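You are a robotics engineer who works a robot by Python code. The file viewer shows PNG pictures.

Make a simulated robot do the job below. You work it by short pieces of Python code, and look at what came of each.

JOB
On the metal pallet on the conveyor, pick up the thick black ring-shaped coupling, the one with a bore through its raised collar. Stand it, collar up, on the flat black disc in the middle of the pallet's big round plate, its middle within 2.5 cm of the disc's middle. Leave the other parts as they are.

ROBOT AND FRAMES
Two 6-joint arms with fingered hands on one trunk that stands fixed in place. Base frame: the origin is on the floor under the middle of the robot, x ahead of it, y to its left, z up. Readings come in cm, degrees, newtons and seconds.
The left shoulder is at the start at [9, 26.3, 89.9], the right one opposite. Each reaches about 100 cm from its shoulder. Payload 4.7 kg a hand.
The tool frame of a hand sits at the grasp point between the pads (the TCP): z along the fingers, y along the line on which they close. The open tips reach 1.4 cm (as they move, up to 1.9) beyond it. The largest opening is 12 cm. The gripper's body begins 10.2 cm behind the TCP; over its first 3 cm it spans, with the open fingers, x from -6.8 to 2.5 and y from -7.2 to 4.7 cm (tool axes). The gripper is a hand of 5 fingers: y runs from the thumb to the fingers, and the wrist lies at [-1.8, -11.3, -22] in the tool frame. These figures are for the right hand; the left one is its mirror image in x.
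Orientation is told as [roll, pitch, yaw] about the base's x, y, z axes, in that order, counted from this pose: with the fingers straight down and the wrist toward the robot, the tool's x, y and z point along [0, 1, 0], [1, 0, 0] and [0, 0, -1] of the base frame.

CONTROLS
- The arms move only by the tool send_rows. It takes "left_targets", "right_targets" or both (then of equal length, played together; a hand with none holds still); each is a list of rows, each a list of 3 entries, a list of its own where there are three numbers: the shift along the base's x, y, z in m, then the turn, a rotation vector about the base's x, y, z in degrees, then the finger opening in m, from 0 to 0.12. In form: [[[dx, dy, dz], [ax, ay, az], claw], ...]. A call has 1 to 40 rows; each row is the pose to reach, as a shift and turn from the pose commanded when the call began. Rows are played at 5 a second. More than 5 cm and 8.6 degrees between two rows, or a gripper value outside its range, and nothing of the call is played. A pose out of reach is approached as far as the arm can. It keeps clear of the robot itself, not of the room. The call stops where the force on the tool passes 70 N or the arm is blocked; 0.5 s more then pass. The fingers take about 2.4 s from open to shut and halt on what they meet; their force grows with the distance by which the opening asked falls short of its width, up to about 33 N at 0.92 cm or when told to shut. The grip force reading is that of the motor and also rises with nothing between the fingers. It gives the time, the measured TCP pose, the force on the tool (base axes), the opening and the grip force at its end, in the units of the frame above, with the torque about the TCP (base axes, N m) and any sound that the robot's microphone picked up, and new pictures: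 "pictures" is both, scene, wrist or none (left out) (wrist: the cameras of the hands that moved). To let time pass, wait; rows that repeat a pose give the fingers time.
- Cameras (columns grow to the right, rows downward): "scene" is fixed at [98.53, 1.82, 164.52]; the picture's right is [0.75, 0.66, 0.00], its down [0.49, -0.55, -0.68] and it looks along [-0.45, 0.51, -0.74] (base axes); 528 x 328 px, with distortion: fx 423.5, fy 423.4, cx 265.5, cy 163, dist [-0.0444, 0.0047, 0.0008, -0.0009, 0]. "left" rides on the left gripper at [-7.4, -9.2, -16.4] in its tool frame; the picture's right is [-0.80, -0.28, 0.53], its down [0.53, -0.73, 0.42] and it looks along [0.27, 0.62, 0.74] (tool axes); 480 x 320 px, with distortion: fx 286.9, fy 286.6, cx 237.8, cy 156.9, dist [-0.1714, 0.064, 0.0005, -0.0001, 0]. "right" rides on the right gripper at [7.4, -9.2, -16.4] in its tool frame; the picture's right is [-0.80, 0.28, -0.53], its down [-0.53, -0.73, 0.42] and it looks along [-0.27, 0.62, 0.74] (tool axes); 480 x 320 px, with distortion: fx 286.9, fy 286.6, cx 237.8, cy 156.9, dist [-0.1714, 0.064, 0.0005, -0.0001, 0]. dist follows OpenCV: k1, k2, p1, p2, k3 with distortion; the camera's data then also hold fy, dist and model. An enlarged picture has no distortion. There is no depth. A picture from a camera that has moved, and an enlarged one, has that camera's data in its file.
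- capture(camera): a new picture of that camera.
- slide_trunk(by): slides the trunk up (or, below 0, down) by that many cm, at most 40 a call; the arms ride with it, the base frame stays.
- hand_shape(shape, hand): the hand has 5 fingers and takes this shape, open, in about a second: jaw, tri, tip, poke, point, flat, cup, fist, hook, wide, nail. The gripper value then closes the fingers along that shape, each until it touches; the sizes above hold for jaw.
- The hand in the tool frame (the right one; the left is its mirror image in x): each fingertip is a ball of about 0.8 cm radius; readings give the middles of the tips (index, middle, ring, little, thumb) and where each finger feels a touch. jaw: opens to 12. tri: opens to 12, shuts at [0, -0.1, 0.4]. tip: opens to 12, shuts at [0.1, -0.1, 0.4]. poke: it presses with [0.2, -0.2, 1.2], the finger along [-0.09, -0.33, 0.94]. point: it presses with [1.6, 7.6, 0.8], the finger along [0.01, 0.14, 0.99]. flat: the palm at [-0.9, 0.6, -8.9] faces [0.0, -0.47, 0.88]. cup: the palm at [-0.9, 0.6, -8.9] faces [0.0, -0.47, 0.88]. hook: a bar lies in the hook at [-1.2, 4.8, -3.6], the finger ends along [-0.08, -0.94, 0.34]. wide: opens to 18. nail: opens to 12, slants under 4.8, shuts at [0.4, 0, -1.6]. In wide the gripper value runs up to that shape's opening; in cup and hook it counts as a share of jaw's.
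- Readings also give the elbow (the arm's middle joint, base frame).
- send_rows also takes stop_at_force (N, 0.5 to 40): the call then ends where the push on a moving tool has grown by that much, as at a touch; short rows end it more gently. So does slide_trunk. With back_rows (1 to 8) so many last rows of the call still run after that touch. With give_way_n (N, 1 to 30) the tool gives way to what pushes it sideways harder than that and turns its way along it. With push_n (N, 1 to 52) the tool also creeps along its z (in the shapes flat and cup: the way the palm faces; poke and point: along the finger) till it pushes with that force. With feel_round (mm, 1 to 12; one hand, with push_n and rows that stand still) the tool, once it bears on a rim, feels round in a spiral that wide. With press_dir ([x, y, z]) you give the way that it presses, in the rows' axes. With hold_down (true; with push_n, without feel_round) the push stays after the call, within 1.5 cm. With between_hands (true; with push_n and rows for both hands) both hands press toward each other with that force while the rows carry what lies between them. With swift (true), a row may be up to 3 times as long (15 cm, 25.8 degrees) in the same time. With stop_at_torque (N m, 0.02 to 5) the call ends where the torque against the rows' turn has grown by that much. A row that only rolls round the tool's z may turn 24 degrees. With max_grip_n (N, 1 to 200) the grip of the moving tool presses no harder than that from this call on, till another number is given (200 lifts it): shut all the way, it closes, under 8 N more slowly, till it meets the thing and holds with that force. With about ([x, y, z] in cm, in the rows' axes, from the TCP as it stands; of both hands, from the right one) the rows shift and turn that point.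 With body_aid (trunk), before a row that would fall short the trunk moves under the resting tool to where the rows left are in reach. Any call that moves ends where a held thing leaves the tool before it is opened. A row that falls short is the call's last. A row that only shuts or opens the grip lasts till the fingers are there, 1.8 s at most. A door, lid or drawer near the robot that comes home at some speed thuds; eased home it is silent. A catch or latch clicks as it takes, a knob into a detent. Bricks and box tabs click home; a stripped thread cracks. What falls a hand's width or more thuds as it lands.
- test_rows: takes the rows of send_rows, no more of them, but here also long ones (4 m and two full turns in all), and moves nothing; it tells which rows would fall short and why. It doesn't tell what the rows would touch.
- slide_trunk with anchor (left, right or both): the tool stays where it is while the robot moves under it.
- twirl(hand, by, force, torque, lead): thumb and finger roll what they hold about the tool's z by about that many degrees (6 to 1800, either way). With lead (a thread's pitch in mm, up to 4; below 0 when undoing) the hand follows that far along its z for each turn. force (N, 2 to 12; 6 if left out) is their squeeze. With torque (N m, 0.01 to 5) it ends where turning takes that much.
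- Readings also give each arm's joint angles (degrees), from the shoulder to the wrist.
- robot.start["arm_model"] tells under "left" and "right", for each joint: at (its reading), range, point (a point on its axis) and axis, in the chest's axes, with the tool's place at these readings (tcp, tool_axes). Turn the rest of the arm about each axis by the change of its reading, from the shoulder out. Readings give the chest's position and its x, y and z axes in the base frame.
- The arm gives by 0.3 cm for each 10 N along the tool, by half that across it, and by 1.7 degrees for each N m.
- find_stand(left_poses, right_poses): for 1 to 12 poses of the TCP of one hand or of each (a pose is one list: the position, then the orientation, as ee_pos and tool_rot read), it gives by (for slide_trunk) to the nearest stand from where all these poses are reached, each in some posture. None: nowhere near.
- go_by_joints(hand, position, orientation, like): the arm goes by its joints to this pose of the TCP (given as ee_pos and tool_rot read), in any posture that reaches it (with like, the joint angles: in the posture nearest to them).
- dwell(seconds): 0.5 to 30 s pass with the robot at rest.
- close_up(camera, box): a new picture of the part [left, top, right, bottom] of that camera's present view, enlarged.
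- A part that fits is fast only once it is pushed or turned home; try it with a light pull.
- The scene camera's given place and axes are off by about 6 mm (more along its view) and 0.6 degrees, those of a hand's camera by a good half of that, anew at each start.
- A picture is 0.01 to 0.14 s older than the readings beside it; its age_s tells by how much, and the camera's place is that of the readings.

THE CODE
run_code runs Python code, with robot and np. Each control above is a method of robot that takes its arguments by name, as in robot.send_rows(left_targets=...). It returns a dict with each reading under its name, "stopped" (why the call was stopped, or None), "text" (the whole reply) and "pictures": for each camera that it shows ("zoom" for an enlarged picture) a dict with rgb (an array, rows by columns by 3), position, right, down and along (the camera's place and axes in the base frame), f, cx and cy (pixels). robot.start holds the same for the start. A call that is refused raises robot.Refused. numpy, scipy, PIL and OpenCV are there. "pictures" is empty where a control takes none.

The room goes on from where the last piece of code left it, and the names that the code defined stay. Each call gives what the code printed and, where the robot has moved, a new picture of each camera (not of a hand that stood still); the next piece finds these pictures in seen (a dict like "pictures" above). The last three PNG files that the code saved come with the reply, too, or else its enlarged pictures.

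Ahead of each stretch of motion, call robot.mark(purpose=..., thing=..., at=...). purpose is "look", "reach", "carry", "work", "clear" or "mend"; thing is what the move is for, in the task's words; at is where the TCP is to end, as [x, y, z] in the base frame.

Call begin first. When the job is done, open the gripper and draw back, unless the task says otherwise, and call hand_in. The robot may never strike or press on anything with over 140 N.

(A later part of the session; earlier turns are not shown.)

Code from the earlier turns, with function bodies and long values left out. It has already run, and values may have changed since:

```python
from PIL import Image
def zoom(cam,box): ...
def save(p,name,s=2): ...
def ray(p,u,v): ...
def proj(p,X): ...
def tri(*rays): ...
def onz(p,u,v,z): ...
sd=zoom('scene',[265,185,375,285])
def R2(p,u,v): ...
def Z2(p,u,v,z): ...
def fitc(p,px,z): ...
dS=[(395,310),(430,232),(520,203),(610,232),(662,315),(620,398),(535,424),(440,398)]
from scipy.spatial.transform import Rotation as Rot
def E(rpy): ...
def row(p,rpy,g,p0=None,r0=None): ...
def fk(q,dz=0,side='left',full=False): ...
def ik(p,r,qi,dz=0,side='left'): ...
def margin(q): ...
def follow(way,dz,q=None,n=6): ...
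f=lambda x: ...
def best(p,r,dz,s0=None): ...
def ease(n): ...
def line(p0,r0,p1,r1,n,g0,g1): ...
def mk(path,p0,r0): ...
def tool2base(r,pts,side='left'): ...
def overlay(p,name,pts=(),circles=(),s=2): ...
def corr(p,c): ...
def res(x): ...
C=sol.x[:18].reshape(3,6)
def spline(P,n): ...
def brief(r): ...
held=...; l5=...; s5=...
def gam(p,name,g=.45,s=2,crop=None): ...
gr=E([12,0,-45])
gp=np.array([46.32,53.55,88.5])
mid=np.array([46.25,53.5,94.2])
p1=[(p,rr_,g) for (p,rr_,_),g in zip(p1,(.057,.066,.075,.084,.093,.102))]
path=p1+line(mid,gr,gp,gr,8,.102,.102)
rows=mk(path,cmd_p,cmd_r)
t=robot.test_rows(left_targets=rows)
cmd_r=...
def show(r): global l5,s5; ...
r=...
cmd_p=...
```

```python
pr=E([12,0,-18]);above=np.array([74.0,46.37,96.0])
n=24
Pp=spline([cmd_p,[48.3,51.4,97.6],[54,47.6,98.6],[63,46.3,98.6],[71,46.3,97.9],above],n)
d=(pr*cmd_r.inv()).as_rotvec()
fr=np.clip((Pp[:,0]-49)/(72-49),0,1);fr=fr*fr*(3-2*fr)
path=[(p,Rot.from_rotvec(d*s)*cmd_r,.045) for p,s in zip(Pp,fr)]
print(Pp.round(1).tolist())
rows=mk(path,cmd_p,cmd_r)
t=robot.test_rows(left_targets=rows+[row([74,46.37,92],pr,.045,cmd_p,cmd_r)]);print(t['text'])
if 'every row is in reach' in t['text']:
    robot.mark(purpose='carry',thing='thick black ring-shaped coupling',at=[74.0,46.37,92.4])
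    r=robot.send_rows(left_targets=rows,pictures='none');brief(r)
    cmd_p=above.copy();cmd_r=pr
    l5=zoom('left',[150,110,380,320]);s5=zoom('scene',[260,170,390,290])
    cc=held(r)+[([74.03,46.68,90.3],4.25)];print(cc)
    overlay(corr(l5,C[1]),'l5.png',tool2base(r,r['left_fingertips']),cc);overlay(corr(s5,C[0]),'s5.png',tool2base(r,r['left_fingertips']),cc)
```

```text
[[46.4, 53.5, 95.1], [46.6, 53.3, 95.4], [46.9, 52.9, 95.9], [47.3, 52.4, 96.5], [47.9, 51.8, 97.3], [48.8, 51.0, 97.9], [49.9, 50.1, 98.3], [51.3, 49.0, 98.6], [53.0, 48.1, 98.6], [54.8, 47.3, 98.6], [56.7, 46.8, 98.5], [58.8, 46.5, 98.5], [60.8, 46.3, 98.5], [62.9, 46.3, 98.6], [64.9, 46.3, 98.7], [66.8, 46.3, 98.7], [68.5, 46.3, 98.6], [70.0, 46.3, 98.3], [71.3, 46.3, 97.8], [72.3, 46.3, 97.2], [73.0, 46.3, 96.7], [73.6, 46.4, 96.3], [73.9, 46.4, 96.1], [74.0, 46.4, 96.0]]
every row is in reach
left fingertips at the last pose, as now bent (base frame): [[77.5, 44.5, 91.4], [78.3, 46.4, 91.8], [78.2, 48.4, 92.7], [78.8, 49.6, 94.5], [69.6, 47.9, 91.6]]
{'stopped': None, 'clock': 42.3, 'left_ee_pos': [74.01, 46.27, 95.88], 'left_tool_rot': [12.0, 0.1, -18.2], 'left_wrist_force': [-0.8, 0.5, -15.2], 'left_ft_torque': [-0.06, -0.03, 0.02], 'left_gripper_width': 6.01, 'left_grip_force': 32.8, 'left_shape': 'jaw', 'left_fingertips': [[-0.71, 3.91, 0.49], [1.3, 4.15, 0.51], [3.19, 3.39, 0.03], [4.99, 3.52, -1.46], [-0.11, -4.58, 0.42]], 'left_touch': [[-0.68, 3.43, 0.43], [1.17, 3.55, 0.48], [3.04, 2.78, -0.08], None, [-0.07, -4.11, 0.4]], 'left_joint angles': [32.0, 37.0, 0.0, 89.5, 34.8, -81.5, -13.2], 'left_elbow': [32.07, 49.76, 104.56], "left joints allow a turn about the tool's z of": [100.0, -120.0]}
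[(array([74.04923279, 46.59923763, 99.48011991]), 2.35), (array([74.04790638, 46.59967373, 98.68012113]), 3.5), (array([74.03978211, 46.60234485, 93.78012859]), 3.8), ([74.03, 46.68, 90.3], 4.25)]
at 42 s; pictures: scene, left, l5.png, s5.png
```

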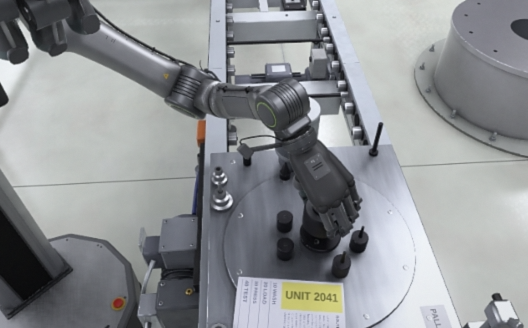

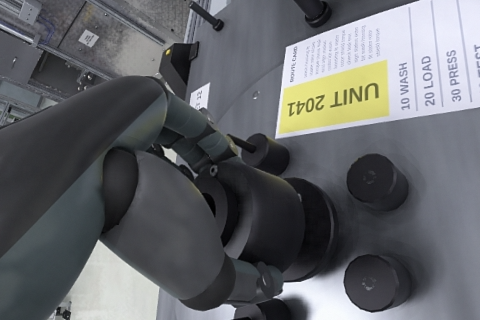

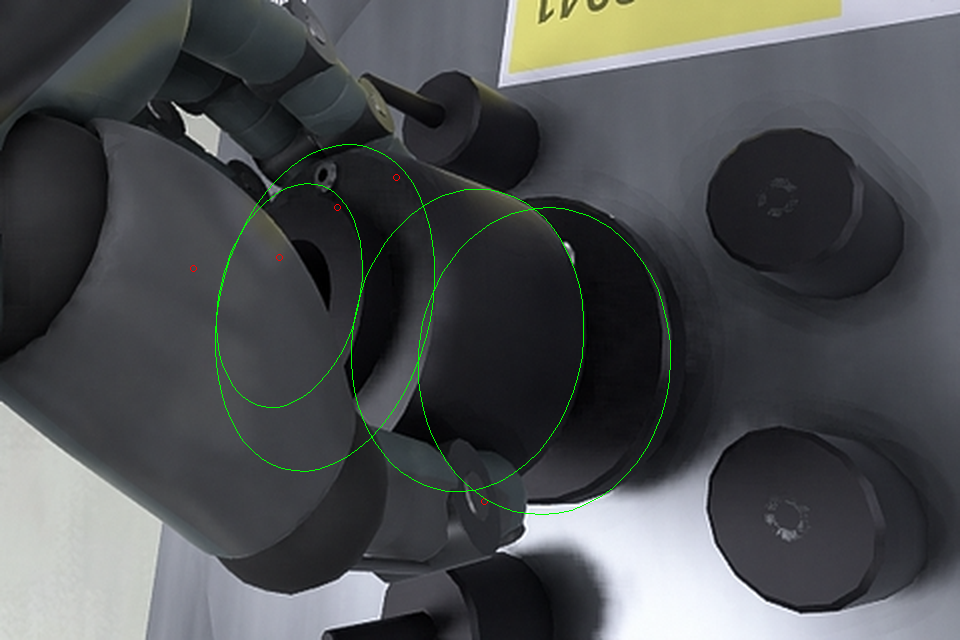

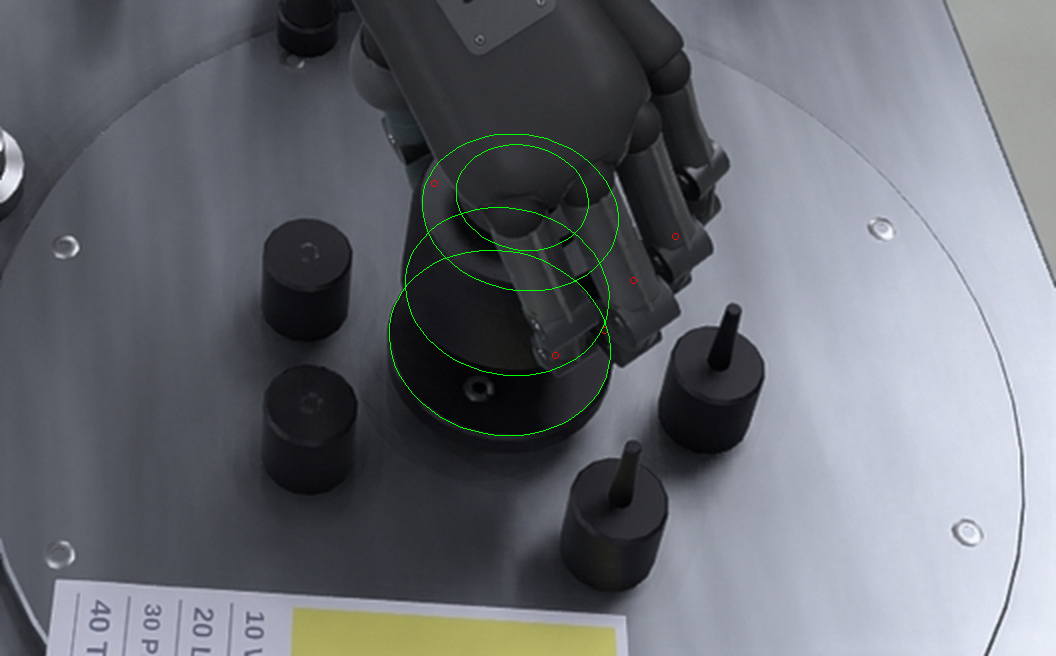

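```python
robot.mark(purpose='carry',thing='thick black ring-shaped coupling',at=[74.2,46.4,92.4])
zs=[.3,.8,1.3,1.8,2.3,2.7,3.0,3.2,3.4,3.6,3.8,4.0,4.2]
rows=[[[.002*min(1,z/2),0.0005*min(1,z/2),-z/100],[0,0,0],.045] for z in zs]
r=robot.send_rows(left_targets=rows,stop_at_force=9,pictures='none');brief(r)
l5=zoom('left',[150,110,380,320]);s5=zoom('scene',[260,170,390,290])
cc=held(r)+[([74.03,46.68,90.3],4.25)];print(cc)
overlay(corr(l5,C[1]),'l5.png',tool2base(r,r['left_fingertips']),cc);save(s5,'s5.png')
```

```text
{'stopped': "stopped in row 12 (left hand): the force on the tool changed by as much as was asked; the commanded pose now lies on the row's line, as far along as the tool got", 'clock': 45.3, 'left_ee_pos': [74.17, 46.3, 92.76], 'left_tool_rot': [12.3, -0.4, -18.2], 'left_wrist_force': [-0.6, 0.2, -10.1], 'left_ft_torque': [-0.01, -0.12, 0.0], 'left_gripper_width': 6.03, 'left_grip_force': 33.2, 'left_shape': 'jaw', 'left_fingertips': [[-0.72, 3.93, 0.49], [1.3, 4.15, 0.51], [3.19, 3.39, 0.03], [4.99, 3.52, -1.46], [0.08, -4.72, 0.42]], 'left_touch': [[-0.65, 3.42, 0.52], [1.09, 3.62, 0.5], [3.04, 2.78, -0.02], None, [-0.04, -4.11, 0.42]], 'left_joint angles': [30.2, 35.2, 0.0, 87.3, 33.2, -77.4, -14.9], 'left_elbow': [31.25, 49.16, 102.87], "left joints allow a turn about the tool's z of": [90.0, -130.0]}
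[(array([74.17349059, 46.62114224, 96.3610631 ]), 2.35), (array([74.18010442, 46.62337709, 95.56109357]), 3.5), (array([74.22061412, 46.63706552, 90.66128014]), 3.8), ([74.03, 46.68, 90.3], 4.25)]
at 45 s; pictures: scene, left, l5.png, s5.png
```

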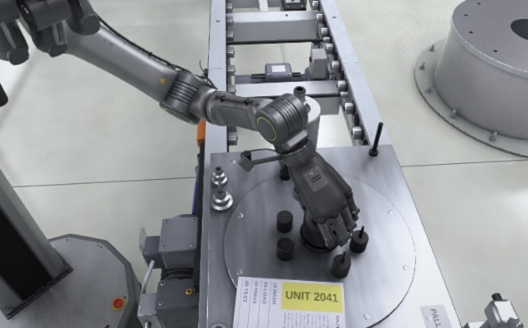

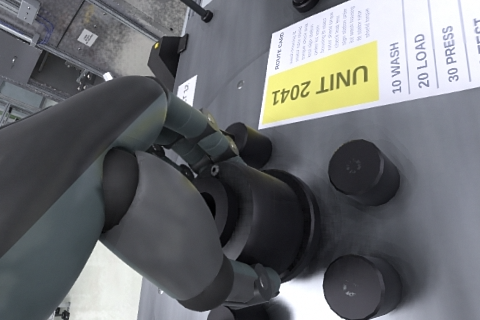

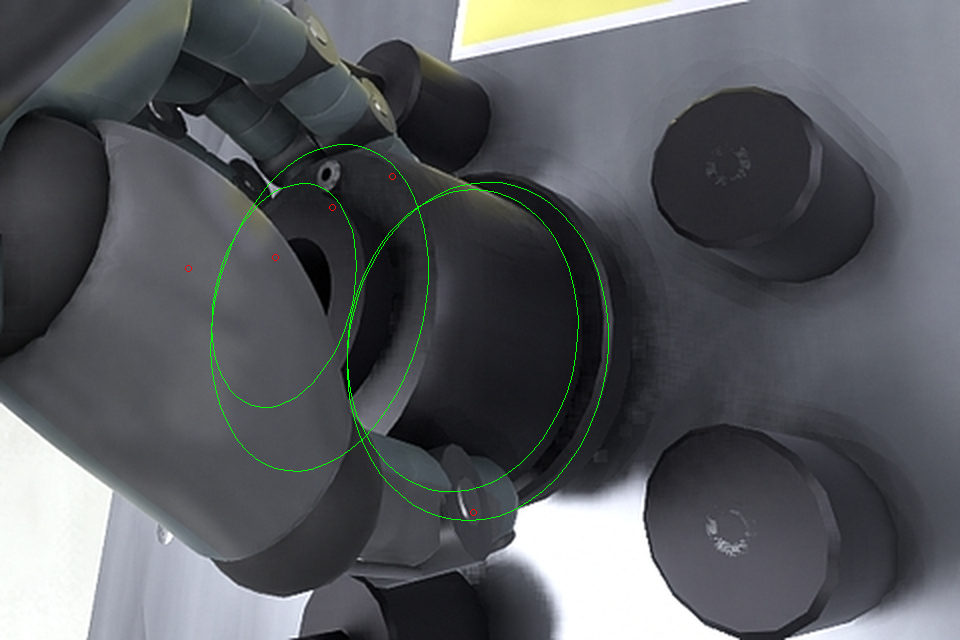

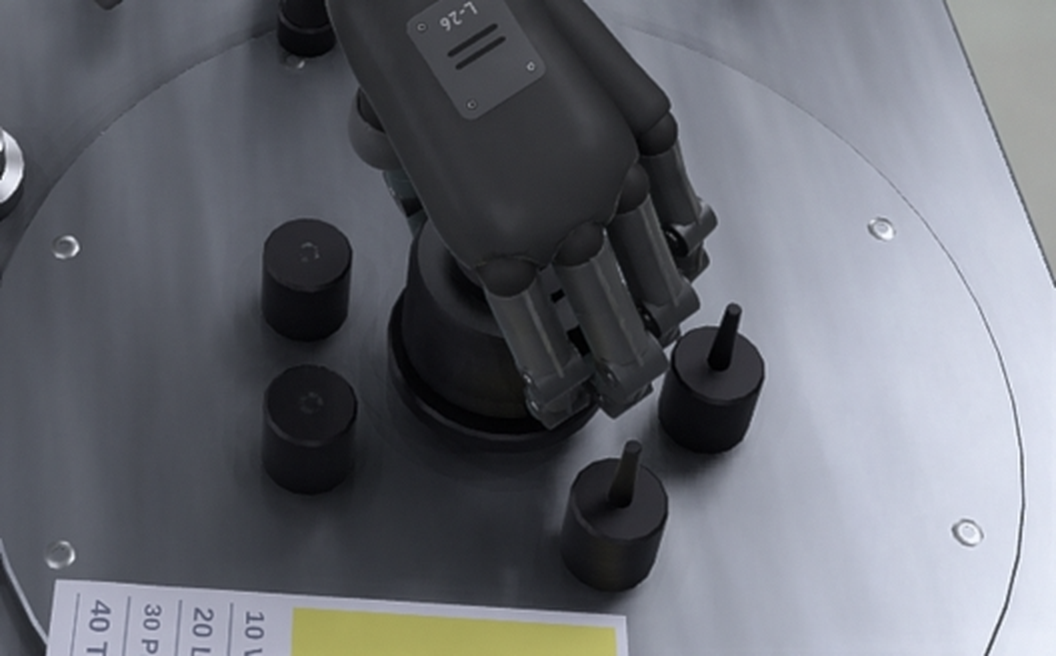

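```python
r=robot.send_rows(left_targets=[[[0,0,-z/100],[0,0,0],.045] for z in (.15,.3,.3,.3)],pictures='none');brief(r)
if r['left_mean force'][2]>-6:
    robot.mark(purpose='clear',thing='thick black ring-shaped coupling',at=[72,44.5,107])
    r=robot.send_rows(left_targets=[[[0,0,0],[0,0,0],g] for g in (.058,.066,.074,.082,.088,.088)],pictures='none');brief(r)
l5=zoom('left',[150,110,380,320]);s5=zoom('scene',[260,170,390,290])
save(l5,'l5.png');save(s5,'s5.png')
```

```text
{'stopped': None, 'clock': 46.1, 'left_ee_pos': [74.22, 46.28, 92.75], 'left_tool_rot': [12.3, -0.4, -18.2], 'left_wrist_force': [-0.4, 0.8, -7.8], 'left_mean force': [-1.19, 0.98, -7.85], 'left_ft_torque': [0.01, -0.11, 0.01], 'left_gripper_width': 6.02, 'left_grip_force': 32.9, 'left_shape': 'jaw', 'left_fingertips': [[-0.72, 3.93, 0.49], [1.3, 4.15, 0.51], [3.19, 3.39, 0.03], [4.99, 3.52, -1.46], [0.08, -4.72, 0.42]], 'left_touch': [[-0.68, 3.41, 0.54], [1.06, 3.64, 0.48], [2.97, 2.76, -0.03], None, [-0.02, -4.08, 0.44]], 'left_joint angles': [30.3, 35.0, 0.0, 87.1, 33.0, -77.3, -15.0], 'left_elbow': [31.23, 49.05, 102.82], "left joints allow a turn about the tool's z of": [90.0, -130.0]}
at 46 s; pictures: scene, l5.png, s5.png
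```

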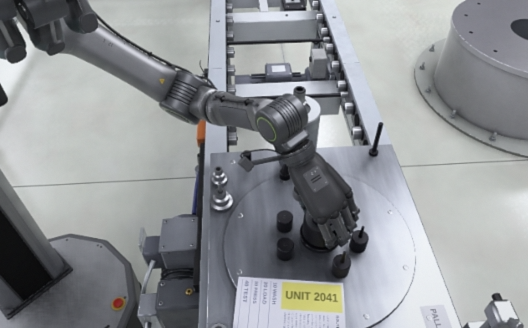

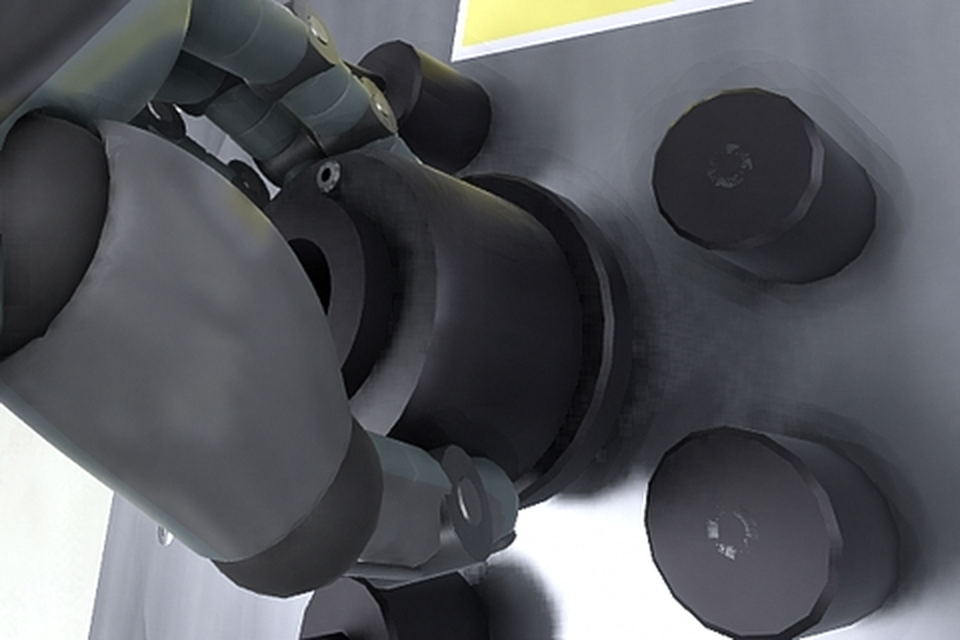

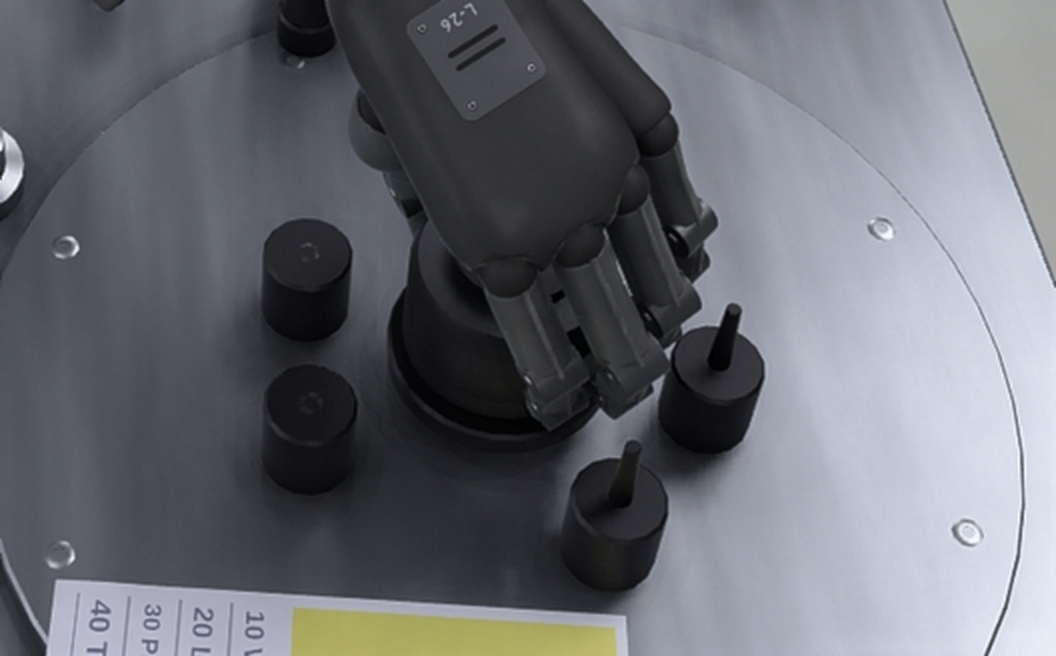

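```python
robot.mark(purpose='carry',thing='thick black ring-shaped coupling',at=[74.2,46.3,92.6])
r=robot.send_rows(left_targets=[[[0,0,-z/100],[0,0,0],.045] for z in (.2,.4,.4,.4)],pictures='none');brief(r)
if r['left_mean force'][2]>-6:
    robot.mark(purpose='clear',thing='thick black ring-shaped coupling',at=[72,44.5,107])
    r=robot.send_rows(left_targets=[[[0,0,z/100],[0,0,0],g] for z,g in zip((0,0,.1,.25,.4,.4),(.058,.066,.074,.082,.088,.088))],pictures='none');brief(r)
l5=zoom('left',[150,110,380,320]);s5=zoom('scene',[260,170,390,290])
save(l5,'l5.png');save(s5,'s5.png')
```

```text
{'stopped': None, 'clock': 47.0, 'left_ee_pos': [74.38, 46.33, 92.64], 'left_tool_rot': [12.5, -0.4, -18.2], 'left_wrist_force': [-1.2, 4.0, -0.9], 'left_mean force': [-1.1, 3.18, -1.77], 'left_ft_torque': [0.0, -0.1, 0.01], 'left_gripper_width': 6.02, 'left_grip_force': 33.6, 'left_shape': 'jaw', 'left_fingertips': [[-0.72, 3.93, 0.49], [1.3, 4.15, 0.51], [3.19, 3.39, 0.03], [4.99, 3.52, -1.46], [0.08, -4.72, 0.42]], 'left_touch': [[-0.71, 3.36, 0.55], [1.09, 3.59, 0.45], [2.98, 2.82, 0.0], None, [-0.09, -4.07, 0.29]], 'left_joint angles': [30.3, 34.9, 0.0, 87.0, 32.8, -77.1, -15.1], 'left_elbow': [31.31, 48.96, 102.84], "left joints allow a turn about the tool's z of": [90.0, -130.0]}
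{'stopped': None, 'clock': 51.0, 'left_ee_pos': [74.21, 46.49, 92.28], 'left_tool_rot': [12.0, -0.2, -18.2], 'left_wrist_force': [0.1, 0.1, -0.1], 'left_ft_torque': [-0.01, 0.0, 0.0], 'left_gripper_width': 8.78, 'left_grip_force': 0.1, 'left_shape': 'jaw', 'left_fingertips': [[-0.68, 5.2, 0.5], [1.29, 5.21, 0.45], [3.29, 5.25, 0.02], [5.08, 5.52, -1.52], [-0.03, -5.3, 0.38]], 'left_joint angles': [30.2, 35.1, 0.0, 86.4, 33.5, -76.8, -15.3], 'left_elbow': [31.37, 48.82, 102.73], "left joints allow a turn about the tool's z of": [90.0, -130.0]}
at 51 s; pictures: scene, left, l5.png, s5.png
```

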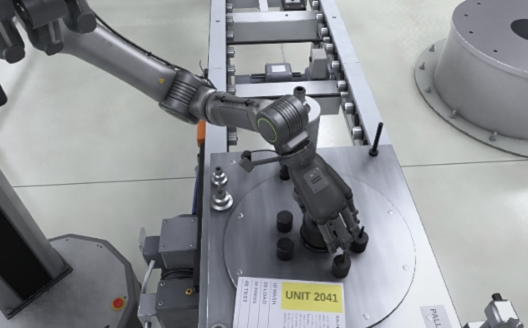

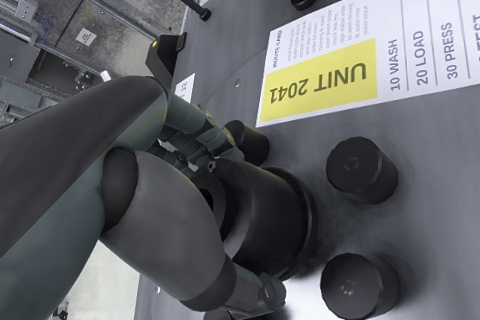

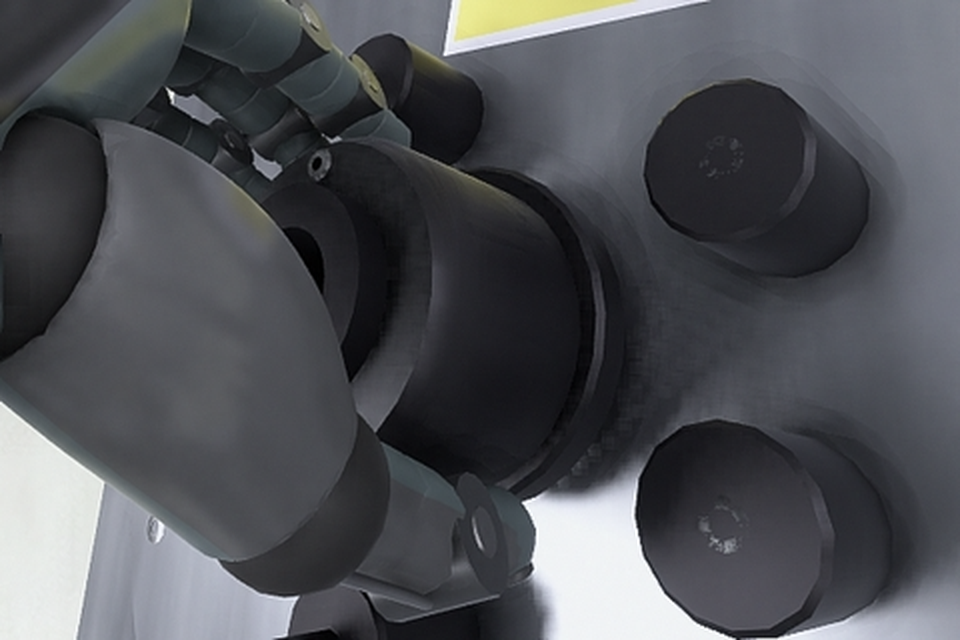

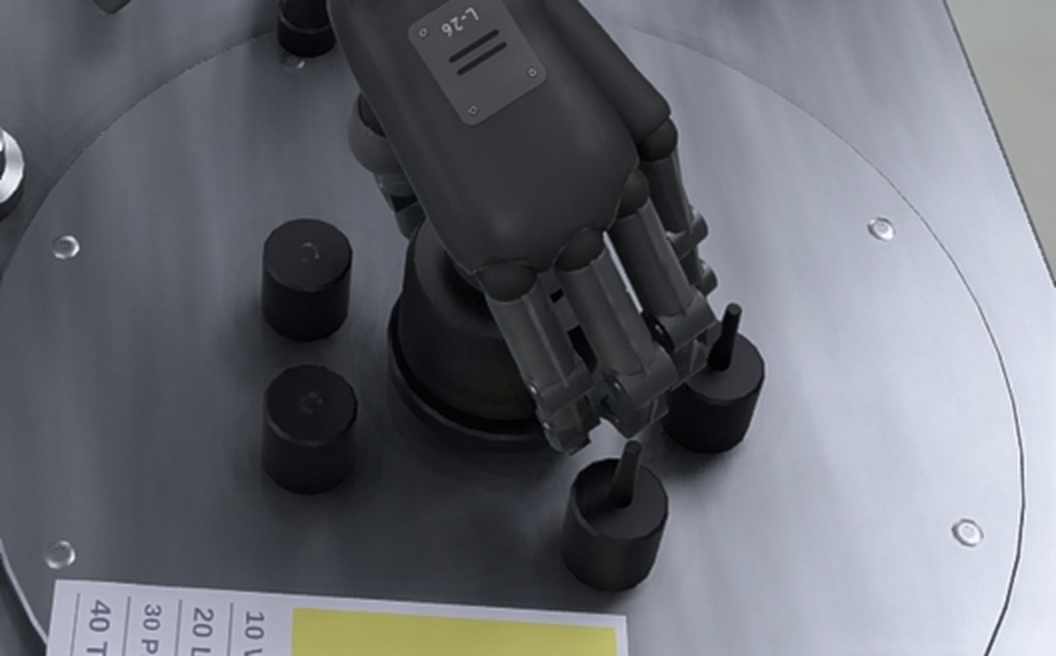

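```python
cmd_p=np.array(r['left_ee_pos']);cmd_r=pr
end=np.array([66,42,109.])
Pp=spline([cmd_p,cmd_p+[0,0,2.5],cmd_p+[0,0,5],cmd_p+[-.6,-.3,8.5],cmd_p+[-3.5,-1.9,13],end],14)
path=[(p,cmd_r,float(.088+.032*np.clip((p[2]-97.5)/9,0,1))) for p in Pp]
print(Pp.round(1).tolist())
rows=mk(path,cmd_p,cmd_r)
t=robot.test_rows(left_targets=rows);print(t['text'])
if 'every row is in reach' in t['text']:
    robot.mark(purpose='clear',thing='thick black ring-shaped coupling',at=end.tolist())
    r=robot.send_rows(left_targets=rows,pictures='none');brief(r)
    s7=zoom('scene',[265,185,375,285]);l7=zoom('left',[200,120,380,280]);s8=zoom('scene',[195,80,425,328])
    save(s7,'s7.png');save(l7,'l7.png');save(s8,'s8.png')
```

```text
[[74.2, 46.5, 92.5], [74.2, 46.5, 93.3], [74.2, 46.5, 94.5], [74.2, 46.5, 96.2], [74.2, 46.5, 98.1], [73.8, 46.3, 100.3], [72.9, 45.8, 102.4], [71.7, 45.1, 104.2], [70.3, 44.3, 105.7], [68.9, 43.6, 106.9], [67.7, 42.9, 107.8], [66.8, 42.4, 108.5], [66.2, 42.1, 108.9], [66.0, 42.0, 109.0]]
every row is in reach
left fingertips at the last pose, as now bent (base frame): [[70.7, 39.8, 108.5], [71.3, 41.6, 108.9], [72.0, 43.4, 109.8], [72.6, 44.7, 111.8], [60.9, 43.7, 108.7]]
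{'stopped': None, 'clock': 54.2, 'left_ee_pos': [65.97, 41.97, 109.22], 'left_tool_rot': [12.1, -0.3, -18.2], 'left_wrist_force': [-0.7, -0.3, 0.3], 'left_ft_torque': [0.05, -0.03, 0.0], 'left_gripper_width': 11.59, 'left_grip_force': 0.0, 'left_shape': 'jaw', 'left_fingertips': [[-0.8, 6.83, 0.33], [1.42, 6.74, 0.41], [3.36, 6.9, 0.11], [5.12, 6.27, -1.99], [-0.01, -6.88, 0.28]], 'left_joint angles': [35.1, 44.8, 0.0, 112.3, 43.3, -100.9, 3.1], 'left_elbow': [32.72, 54.17, 108.68], "left joints allow a turn about the tool's z of": [60.0, -40.0]}
at 54 s; pictures: scene, left, s7.png, l7.png, s8.png
```

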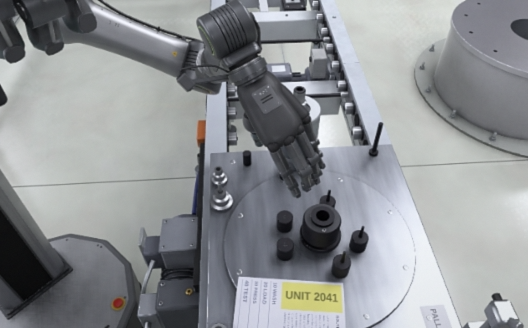

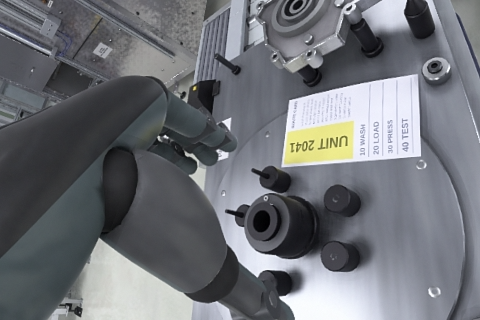

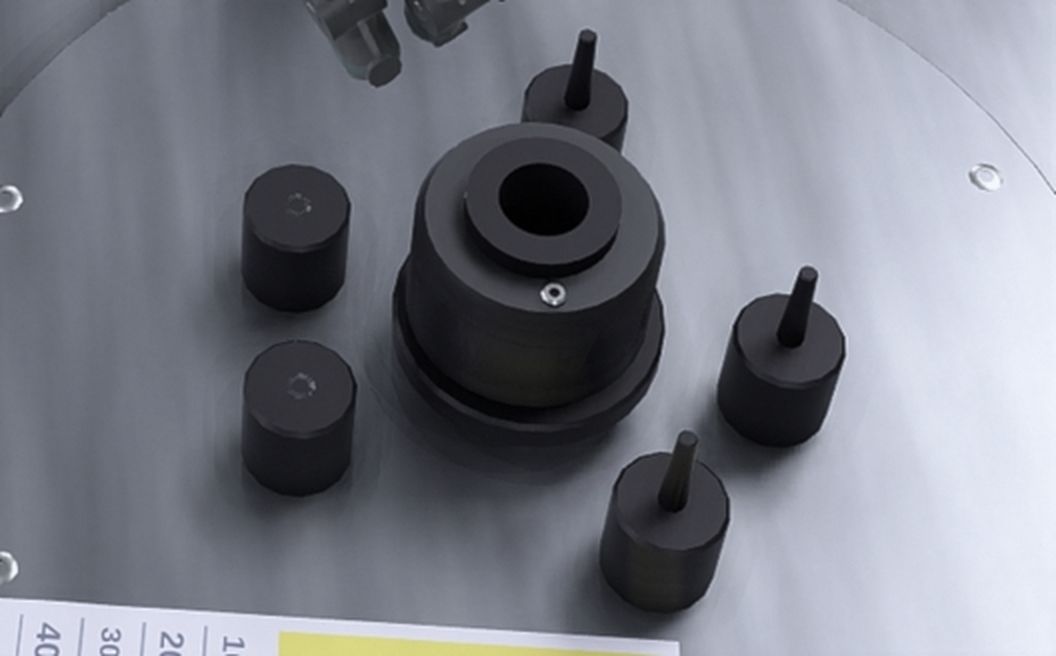

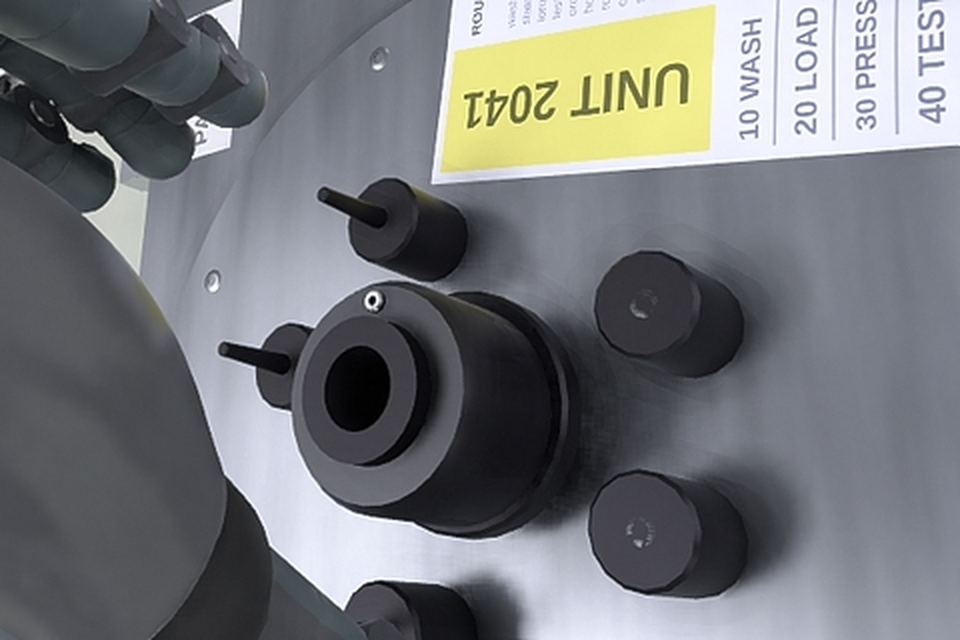

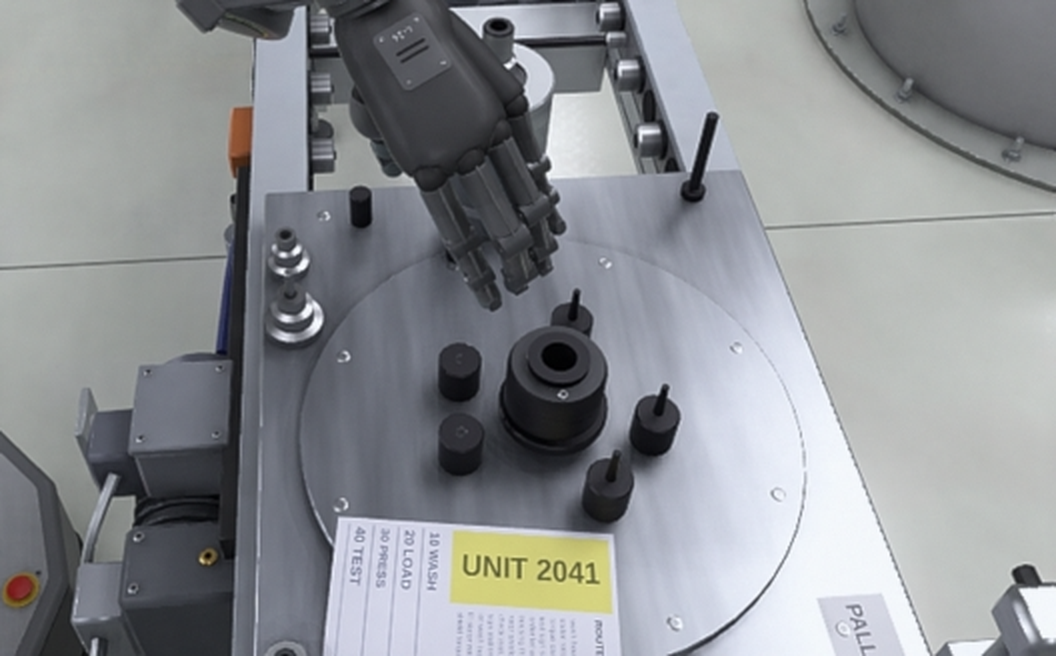

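```python
S7=corr(s7,C[0]);L7=corr(l7,C[1])
X,e=tri(R2(S7,544,199),R2(L7,357,388));print('bore top',X.round(2),np.round(e,2))
print('base',fitc(S7,[(410,325),(430,370),(470,397),(525,408),(590,395),(635,355)],90.4),'disc',fitc(corr(sd,C[0]),dS,90.4))
now=robot.capture(camera='scene')['pictures']['scene'];st0=robot.start['pictures']['scene']
a=np.hstack([np.asarray(st0['rgb'])[70:328,190:430],np.asarray(now['rgb'])[70:328,190:430]]).astype(np.uint8)
Image.fromarray(a).resize((a.shape[1]*2,a.shape[0]*2),Image.LANCZOS).save('cmp.png')
```

```text
bore top [73.93 46.74 96.14] [0.04 0.04]
base (array([73.89, 46.61,  3.79]), np.float64(0.1)) disc (array([74.06, 46.6 ,  4.26]), np.float64(0.15))
at 54 s; pictures: cmp.png
```

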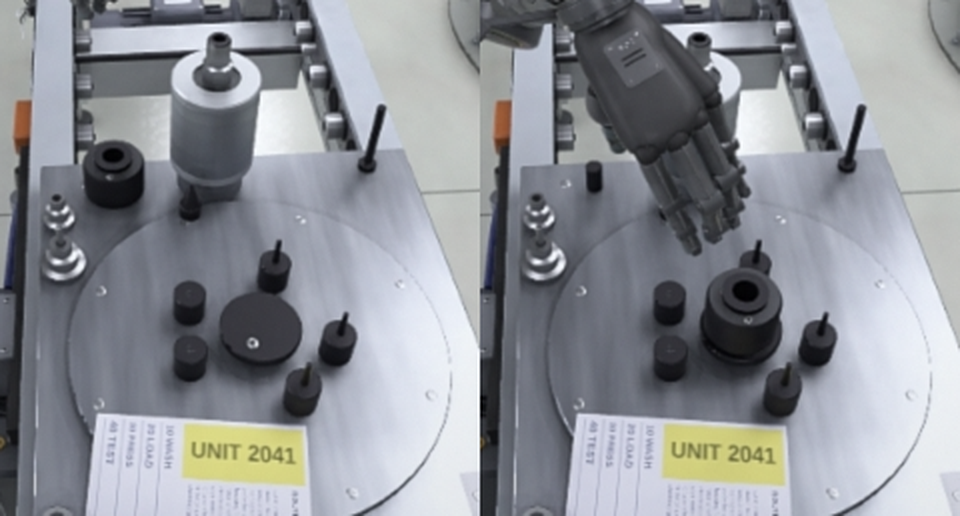

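Request:
hand_in()

```text
Handed in.
```

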